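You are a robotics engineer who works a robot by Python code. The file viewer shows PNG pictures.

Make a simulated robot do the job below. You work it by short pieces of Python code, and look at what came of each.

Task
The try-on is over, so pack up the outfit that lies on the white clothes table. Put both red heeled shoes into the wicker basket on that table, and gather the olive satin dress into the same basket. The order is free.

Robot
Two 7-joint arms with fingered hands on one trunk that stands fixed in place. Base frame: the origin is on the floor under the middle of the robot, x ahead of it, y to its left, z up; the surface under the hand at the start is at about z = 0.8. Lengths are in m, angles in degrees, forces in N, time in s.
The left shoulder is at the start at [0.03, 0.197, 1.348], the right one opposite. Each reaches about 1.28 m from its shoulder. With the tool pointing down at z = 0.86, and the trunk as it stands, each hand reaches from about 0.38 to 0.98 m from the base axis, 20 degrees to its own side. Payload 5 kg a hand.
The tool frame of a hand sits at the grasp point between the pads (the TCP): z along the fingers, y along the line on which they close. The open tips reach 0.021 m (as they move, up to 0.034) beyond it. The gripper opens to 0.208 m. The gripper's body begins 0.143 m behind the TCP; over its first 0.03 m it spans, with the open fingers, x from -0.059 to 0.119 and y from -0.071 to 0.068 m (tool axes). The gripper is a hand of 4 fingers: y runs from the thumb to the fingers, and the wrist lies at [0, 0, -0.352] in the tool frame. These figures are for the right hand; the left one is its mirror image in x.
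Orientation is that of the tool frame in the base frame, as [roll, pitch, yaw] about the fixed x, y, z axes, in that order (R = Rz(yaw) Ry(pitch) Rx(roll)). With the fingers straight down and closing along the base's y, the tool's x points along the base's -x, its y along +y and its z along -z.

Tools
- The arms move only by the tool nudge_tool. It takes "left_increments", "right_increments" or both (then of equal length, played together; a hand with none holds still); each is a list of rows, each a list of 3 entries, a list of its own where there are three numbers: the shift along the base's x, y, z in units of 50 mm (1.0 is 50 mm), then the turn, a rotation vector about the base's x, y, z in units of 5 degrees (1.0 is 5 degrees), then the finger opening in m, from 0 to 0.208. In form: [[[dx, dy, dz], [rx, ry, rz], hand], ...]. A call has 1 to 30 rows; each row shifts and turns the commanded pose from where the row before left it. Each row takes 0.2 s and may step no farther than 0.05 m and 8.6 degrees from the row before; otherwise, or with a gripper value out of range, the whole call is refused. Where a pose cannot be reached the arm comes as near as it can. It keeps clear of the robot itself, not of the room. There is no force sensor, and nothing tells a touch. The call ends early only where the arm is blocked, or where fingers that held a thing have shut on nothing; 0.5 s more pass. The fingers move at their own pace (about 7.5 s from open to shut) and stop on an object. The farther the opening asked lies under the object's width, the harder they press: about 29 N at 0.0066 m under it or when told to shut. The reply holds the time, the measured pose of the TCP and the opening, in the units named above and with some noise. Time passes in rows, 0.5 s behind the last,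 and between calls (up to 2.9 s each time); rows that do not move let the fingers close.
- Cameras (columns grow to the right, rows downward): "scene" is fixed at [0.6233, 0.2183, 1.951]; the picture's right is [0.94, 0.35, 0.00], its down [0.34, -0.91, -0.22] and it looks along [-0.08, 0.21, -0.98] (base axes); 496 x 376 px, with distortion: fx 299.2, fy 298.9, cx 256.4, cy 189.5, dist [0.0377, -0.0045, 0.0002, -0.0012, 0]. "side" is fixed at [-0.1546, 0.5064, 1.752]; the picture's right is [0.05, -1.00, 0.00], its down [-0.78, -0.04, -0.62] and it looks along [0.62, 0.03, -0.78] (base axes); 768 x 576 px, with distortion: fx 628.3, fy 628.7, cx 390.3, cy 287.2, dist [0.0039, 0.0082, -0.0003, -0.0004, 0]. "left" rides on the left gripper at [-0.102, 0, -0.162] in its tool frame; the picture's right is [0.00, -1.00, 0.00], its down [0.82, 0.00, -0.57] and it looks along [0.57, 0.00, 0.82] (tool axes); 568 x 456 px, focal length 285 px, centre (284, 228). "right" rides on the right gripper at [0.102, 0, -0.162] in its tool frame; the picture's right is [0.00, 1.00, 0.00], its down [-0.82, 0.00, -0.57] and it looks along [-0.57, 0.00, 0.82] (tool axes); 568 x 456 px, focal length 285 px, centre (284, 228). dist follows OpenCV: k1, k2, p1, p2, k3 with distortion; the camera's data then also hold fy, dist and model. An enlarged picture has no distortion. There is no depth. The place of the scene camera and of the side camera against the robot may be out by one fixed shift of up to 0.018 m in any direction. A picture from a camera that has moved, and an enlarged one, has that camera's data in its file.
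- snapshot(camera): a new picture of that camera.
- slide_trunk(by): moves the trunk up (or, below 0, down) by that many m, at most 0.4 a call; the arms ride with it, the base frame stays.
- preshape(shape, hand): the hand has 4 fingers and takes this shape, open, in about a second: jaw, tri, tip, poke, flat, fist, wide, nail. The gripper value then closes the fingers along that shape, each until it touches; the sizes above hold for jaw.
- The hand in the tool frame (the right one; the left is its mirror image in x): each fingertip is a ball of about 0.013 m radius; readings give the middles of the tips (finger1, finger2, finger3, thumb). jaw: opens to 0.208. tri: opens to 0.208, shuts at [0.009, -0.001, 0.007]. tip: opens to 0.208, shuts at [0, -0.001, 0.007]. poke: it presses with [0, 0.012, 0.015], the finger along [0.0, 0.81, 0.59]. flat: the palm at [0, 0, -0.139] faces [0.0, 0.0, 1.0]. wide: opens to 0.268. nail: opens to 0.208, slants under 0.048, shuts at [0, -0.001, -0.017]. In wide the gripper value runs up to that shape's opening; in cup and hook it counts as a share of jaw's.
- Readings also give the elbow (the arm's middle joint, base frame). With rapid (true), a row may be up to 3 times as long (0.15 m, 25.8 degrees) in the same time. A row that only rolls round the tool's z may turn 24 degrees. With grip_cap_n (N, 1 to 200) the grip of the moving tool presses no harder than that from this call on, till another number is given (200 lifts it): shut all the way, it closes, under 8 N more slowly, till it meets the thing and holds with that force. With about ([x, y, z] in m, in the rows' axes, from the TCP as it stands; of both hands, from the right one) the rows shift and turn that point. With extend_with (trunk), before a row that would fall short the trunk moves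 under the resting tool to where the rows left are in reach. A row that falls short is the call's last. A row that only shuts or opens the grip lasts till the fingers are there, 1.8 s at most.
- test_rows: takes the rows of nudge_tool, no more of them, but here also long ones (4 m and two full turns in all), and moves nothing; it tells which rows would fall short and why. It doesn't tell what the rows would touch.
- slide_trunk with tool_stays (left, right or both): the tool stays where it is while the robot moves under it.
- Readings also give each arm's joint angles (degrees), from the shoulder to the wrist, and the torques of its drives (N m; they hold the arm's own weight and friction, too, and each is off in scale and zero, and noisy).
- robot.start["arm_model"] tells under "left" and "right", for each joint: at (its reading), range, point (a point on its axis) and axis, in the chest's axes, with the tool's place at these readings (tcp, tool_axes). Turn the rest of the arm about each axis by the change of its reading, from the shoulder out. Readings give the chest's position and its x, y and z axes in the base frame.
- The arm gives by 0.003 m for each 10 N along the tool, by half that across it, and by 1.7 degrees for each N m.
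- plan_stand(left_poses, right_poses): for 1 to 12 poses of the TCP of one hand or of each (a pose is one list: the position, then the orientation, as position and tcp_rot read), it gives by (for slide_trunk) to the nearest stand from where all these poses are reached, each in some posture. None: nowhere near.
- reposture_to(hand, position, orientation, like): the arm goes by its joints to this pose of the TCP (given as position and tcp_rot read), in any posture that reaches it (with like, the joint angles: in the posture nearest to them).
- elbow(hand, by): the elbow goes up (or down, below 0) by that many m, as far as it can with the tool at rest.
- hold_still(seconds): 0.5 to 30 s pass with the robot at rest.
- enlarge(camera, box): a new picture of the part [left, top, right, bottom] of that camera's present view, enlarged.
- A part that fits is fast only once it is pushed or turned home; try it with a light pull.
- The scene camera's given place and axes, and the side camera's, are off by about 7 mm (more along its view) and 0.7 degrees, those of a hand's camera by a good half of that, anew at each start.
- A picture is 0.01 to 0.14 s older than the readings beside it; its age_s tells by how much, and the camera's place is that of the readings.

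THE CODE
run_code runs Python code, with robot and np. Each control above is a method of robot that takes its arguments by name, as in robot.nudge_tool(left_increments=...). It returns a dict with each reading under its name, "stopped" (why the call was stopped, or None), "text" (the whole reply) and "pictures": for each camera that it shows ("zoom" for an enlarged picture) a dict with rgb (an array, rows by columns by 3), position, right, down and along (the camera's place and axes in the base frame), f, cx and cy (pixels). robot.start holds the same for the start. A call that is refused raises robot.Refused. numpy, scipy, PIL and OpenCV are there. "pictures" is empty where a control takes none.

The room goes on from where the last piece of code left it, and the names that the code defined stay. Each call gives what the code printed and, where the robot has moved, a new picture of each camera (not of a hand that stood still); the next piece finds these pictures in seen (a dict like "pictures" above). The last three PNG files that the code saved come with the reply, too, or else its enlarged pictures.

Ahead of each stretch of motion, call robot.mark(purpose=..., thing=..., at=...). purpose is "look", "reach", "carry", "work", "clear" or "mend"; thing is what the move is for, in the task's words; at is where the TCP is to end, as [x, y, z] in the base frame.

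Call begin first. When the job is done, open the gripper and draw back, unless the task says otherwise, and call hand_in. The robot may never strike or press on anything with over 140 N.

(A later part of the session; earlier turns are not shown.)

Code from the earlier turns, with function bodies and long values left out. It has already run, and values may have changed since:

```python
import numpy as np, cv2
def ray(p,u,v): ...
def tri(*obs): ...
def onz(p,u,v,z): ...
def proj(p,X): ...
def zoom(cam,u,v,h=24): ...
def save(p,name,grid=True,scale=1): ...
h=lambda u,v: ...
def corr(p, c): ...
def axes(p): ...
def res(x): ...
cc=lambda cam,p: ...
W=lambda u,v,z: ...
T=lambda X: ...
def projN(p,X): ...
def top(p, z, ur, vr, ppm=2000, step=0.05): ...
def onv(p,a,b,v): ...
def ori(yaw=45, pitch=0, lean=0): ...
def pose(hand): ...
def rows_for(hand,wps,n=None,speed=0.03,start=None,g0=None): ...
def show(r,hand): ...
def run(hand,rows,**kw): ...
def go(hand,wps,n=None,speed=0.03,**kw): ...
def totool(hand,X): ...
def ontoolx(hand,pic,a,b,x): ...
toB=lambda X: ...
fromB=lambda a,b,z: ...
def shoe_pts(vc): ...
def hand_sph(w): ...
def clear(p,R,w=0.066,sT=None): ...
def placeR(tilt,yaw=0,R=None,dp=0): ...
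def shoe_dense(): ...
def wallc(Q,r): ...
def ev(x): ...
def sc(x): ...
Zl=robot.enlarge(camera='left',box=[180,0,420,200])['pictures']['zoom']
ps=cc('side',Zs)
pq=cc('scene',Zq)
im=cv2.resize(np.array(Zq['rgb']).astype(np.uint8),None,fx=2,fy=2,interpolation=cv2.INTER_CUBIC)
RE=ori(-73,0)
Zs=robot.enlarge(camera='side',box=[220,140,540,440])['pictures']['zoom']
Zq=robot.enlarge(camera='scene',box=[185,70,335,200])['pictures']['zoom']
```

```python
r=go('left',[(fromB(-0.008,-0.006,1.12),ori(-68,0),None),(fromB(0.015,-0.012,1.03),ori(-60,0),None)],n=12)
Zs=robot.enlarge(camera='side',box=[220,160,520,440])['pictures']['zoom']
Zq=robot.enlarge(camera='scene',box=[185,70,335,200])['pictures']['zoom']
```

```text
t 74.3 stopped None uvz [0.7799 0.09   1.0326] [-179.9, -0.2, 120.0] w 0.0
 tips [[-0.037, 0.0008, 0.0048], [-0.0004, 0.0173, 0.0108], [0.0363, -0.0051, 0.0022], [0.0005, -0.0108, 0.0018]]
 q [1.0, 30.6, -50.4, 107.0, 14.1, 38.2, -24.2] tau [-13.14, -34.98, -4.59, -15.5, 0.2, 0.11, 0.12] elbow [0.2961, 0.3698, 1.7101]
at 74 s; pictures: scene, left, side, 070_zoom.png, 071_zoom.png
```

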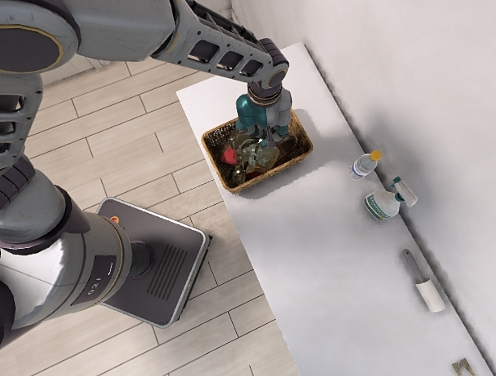

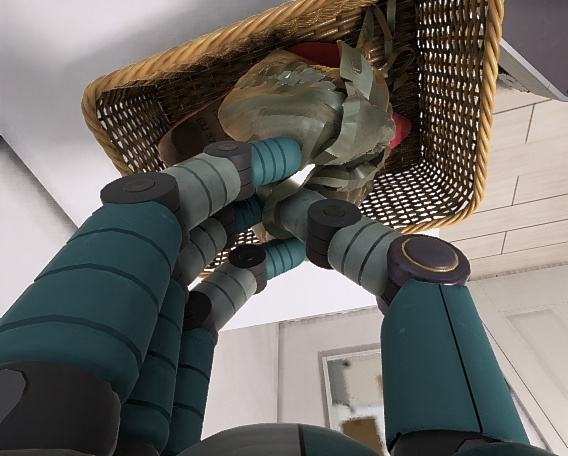

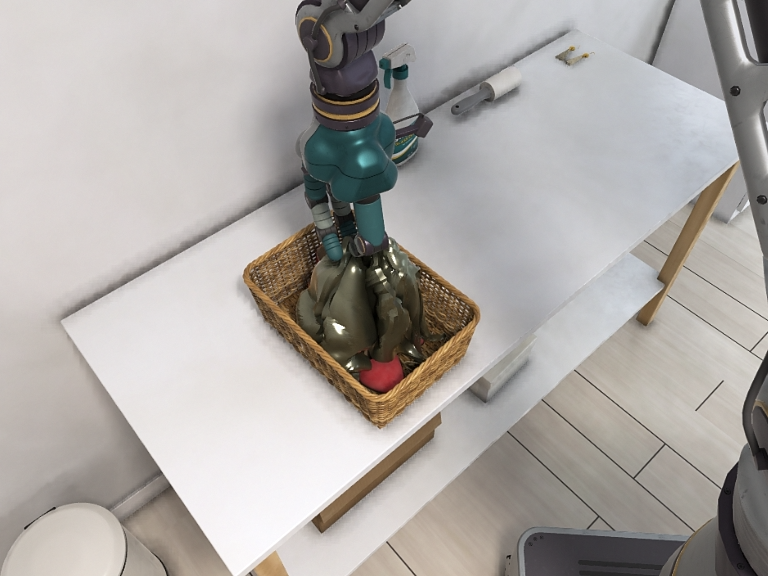

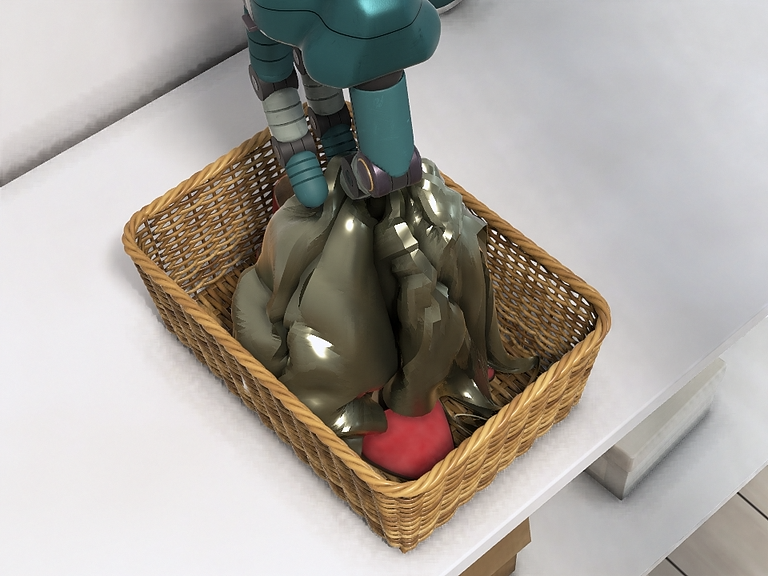

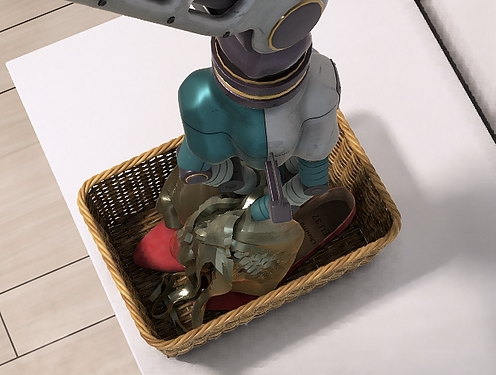

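```python
pe=fromB(0.015,-0.004,0.925)
robot.mark(purpose='carry',thing='olive satin dress',at=pe.tolist())
r=go('left',[(fromB(0.018,-0.008,0.975),ori(-54,0),None),(pe,ori(-50,0),None)],n=10)
Zs=robot.enlarge(camera='side',box=[220,160,520,440])['pictures']['zoom']
Zq=robot.enlarge(camera='scene',box=[185,70,335,200])['pictures']['zoom']
```

```text
t 76.7 stopped None uvz [0.7803 0.0977 0.9252] [-179.5, 0.2, 130.1] w 0.0
 tips [[-0.0369, -0.0002, 0.0047], [-0.0004, 0.0173, 0.0108], [0.0363, -0.0051, 0.0022], [0.0005, -0.0108, 0.0018]]
 q [10.5, 39.8, -43.9, 106.3, 24.5, 30.4, -23.5] tau [-13.25, -43.75, -6.57, -11.84, 0.09, 0.04, 0.16] elbow [0.349, 0.4008, 1.642]
at 77 s; pictures: scene, left, side, 074_zoom.png, 075_zoom.png
```

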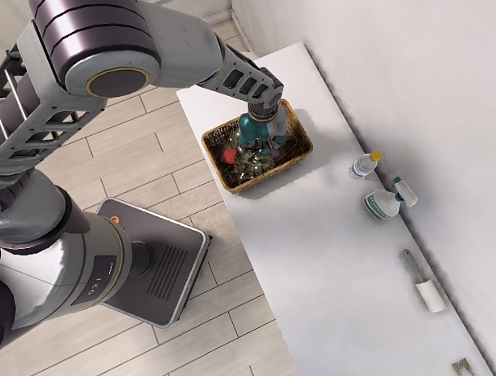

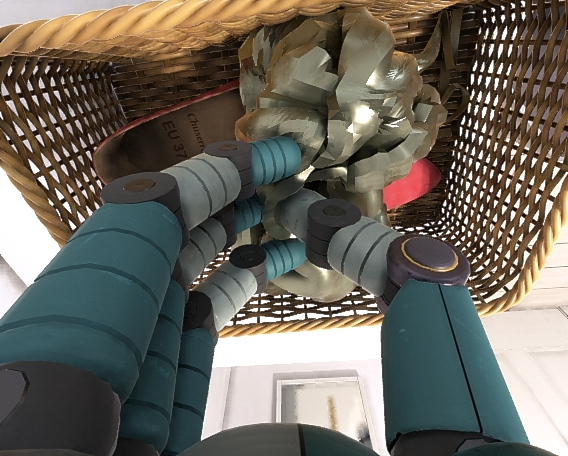

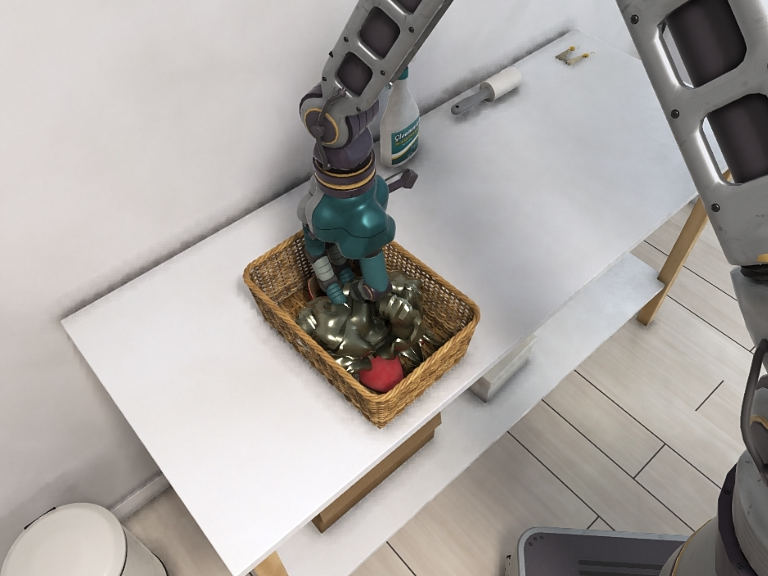

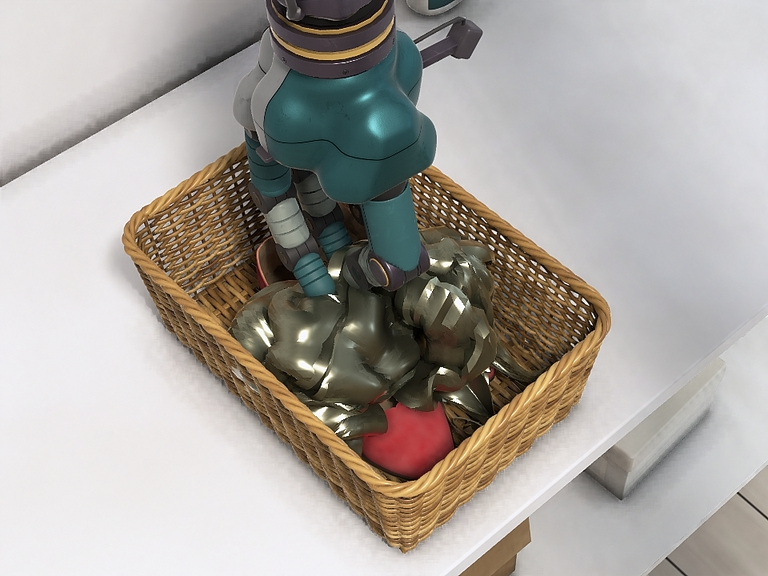

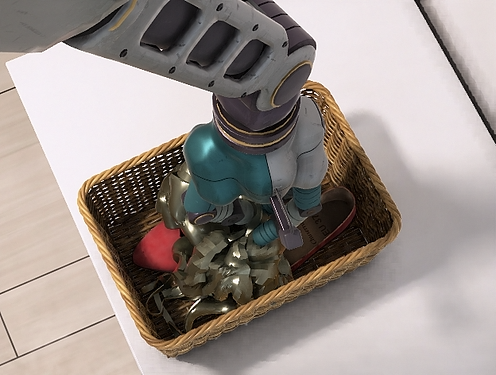

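```python
p,R=pose('left')
robot.mark(purpose='clear',thing='olive satin dress',at=(p+[0,0,0.10]).tolist())
z=[0,0,0]
rows=[[z,z,0.10]]+[[[0,0,d/0.05],z,0.10] for d in (.002,.003,.005,.008,.012,.017,.02,.02,.013)]
r=run('left',rows)
Zs=robot.enlarge(camera='side',box=[220,160,520,440])['pictures']['zoom']
```

```text
t 80.1 stopped None uvz [0.7791 0.0973 1.0257] [-180.0, 0.1, 130.0] w 0.0997
 tips [[-0.0374, 0.0631, 0.0083], [0.0002, 0.062, 0.0086], [0.0372, 0.063, 0.0081], [0.0004, -0.0653, 0.0059]]
 q [0.8, 32.0, -52.7, 107.1, 18.4, 38.4, -18.6] tau [-12.82, -36.39, -5.84, -15.31, 0.28, 0.01, 0.32] elbow [0.3033, 0.3667, 1.7041]
at 80 s; pictures: scene, left, side, 078_zoom.png
```

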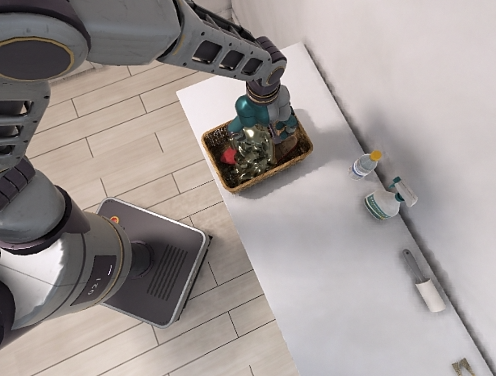

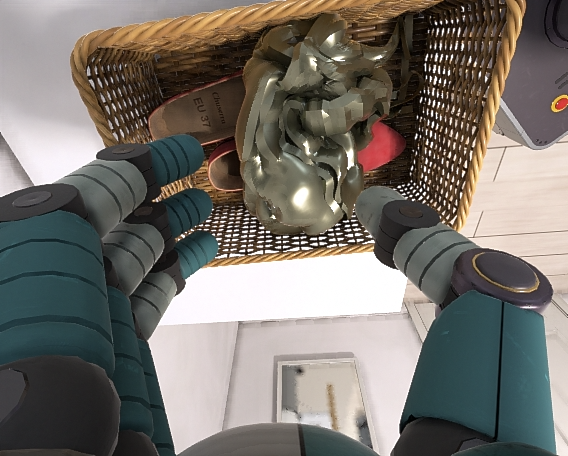

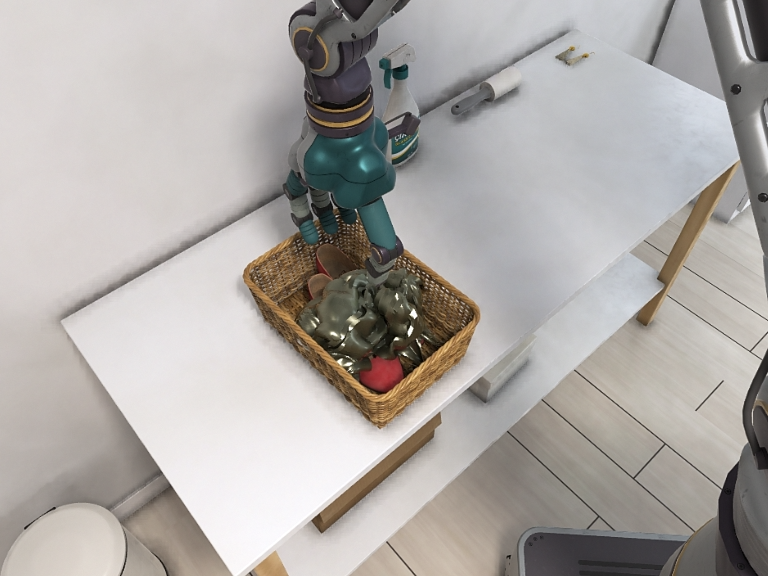

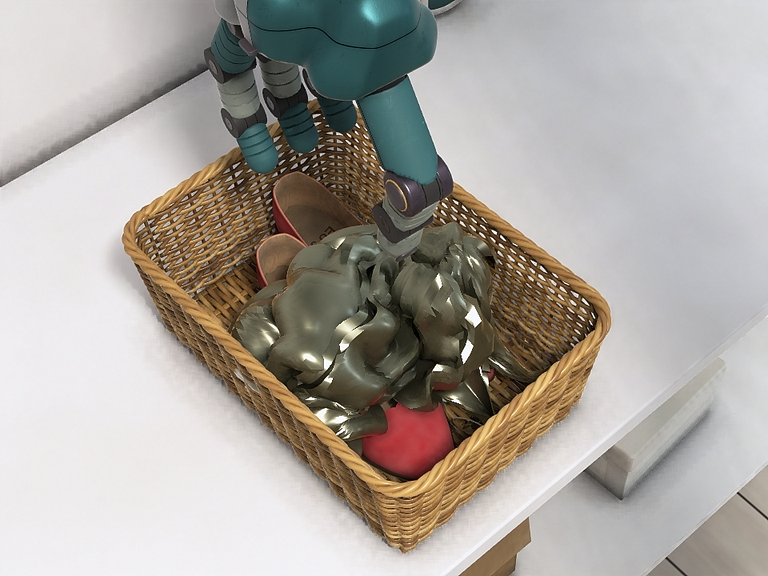

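```python
ps=cc('side',Zs)
Zl=robot.enlarge(camera='left',box=[150,0,480,270])['pictures']['zoom'];pl=cc('left',Zl)
im=cv2.resize(np.array(Zl['rgb']).astype(np.uint8),None,fx=2,fy=2,interpolation=cv2.INTER_CUBIC)
for a,b,col in [(300,250,(255,0,0)),(350,227,(0,0,255)),(450,224,(255,255,0)),(490,255,(0,255,255))]:
    for zz in (.89,.91,.93,.95,.97):
        q=proj(pl,onz(ps,a,b,zz))*2;cv2.circle(im,(int(q[0]),int(q[1])),4,col,2);cv2.putText(im,'%.2f'%zz,(int(q[0])+5,int(q[1])),0,.45,col,1)
save(im,'a.png')
```

```text
at 80 s; pictures: a.png
```

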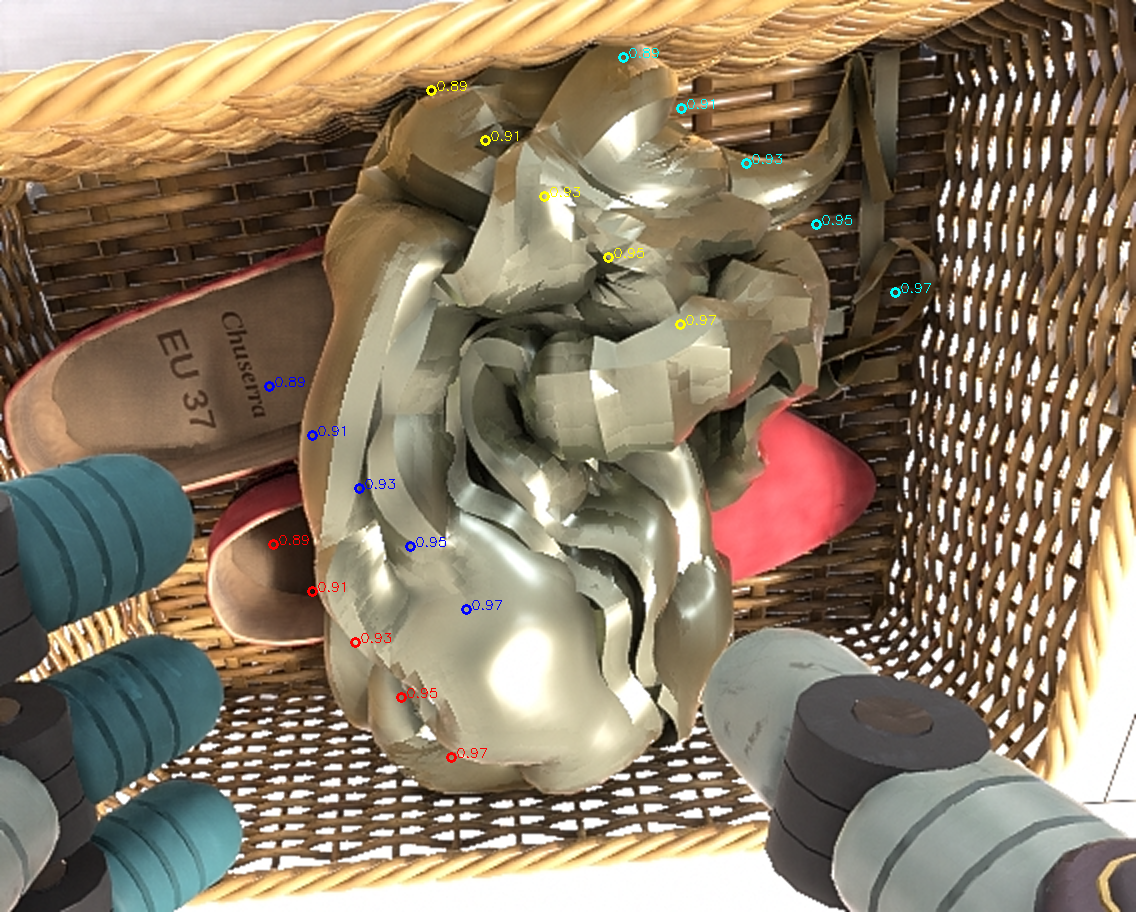

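```python
pe=W(0.63,0.36,1.17)
robot.mark(purpose='clear',thing='olive satin dress',at=pe.tolist())
r=go('left',[(W(0.755,0.14,1.10),None,0.208),(pe,None,0.208)],n=15)
Zs=robot.enlarge(camera='side',box=[220,160,520,440])['pictures']['zoom']
Zq=robot.enlarge(camera='scene',box=[185,70,335,200])['pictures']['zoom']
```

```text
t 83.5 stopped None uvz [0.631  0.3586 1.1675] [-180.0, 0.3, 130.2] w 0.2081
 tips [[-0.0377, 0.1168, 0.0079], [-0.0004, 0.1163, 0.0085], [0.037, 0.1168, 0.0081], [-0.0003, -0.1191, 0.0056]]
 q [-12.0, -11.7, -72.7, 117.0, -26.2, 51.2, -8.2] tau [-2.3, 2.55, 6.4, -17.43, 0.14, -0.08, 0.23] elbow [-0.0461, 0.4122, 1.7693]
at 84 s; pictures: scene, left, side, 082_zoom.png, 083_zoom.png
```

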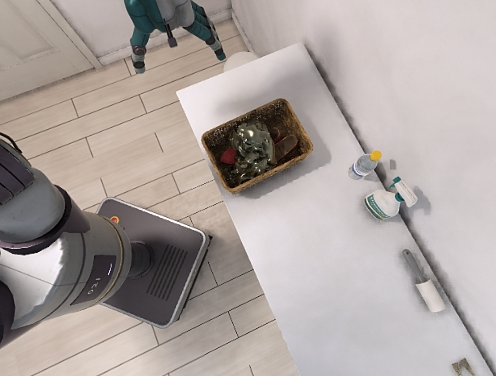

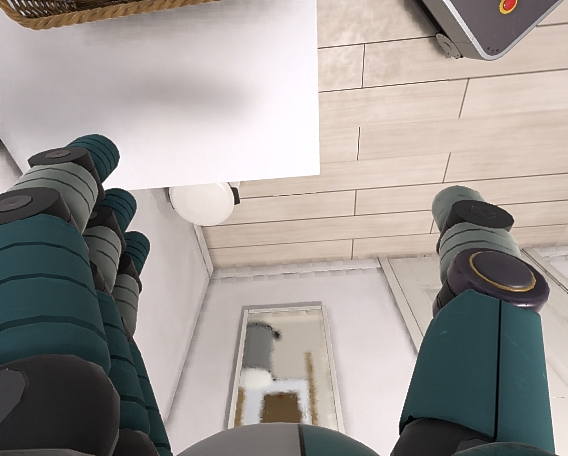

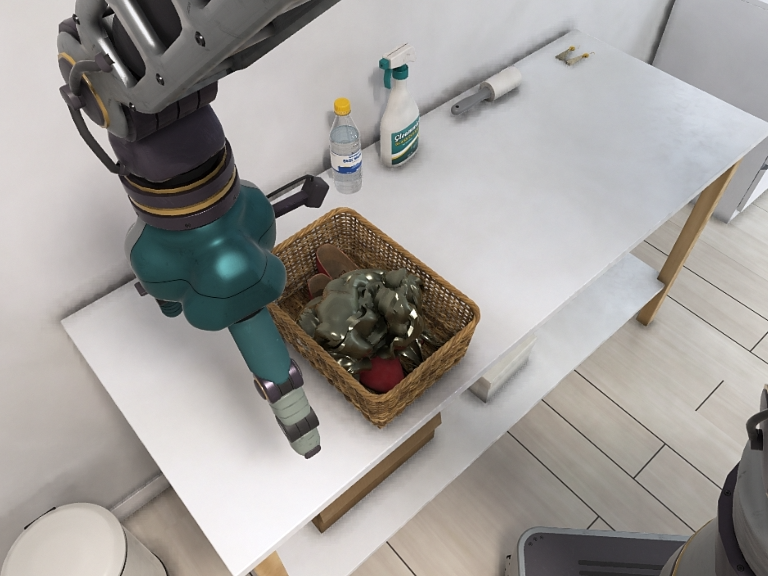

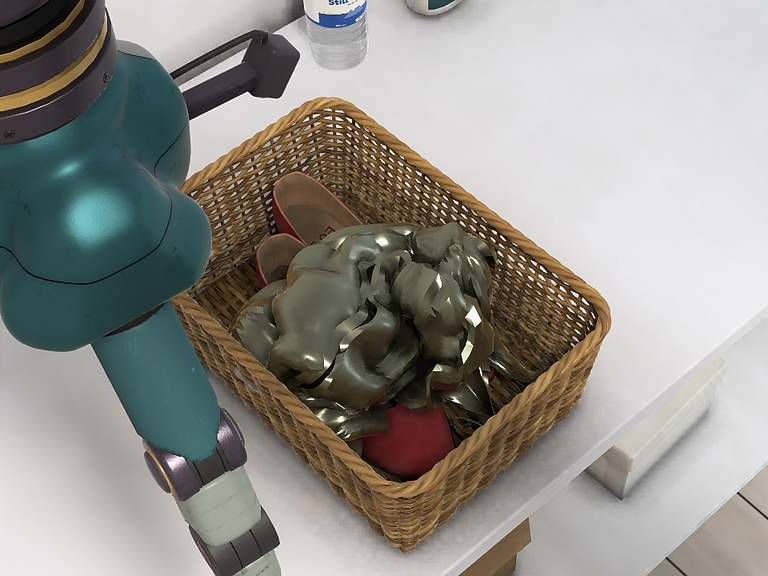

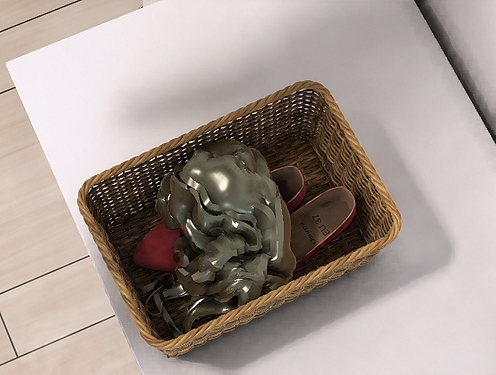

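Request:
hand_in()

```text
Handed in.
```

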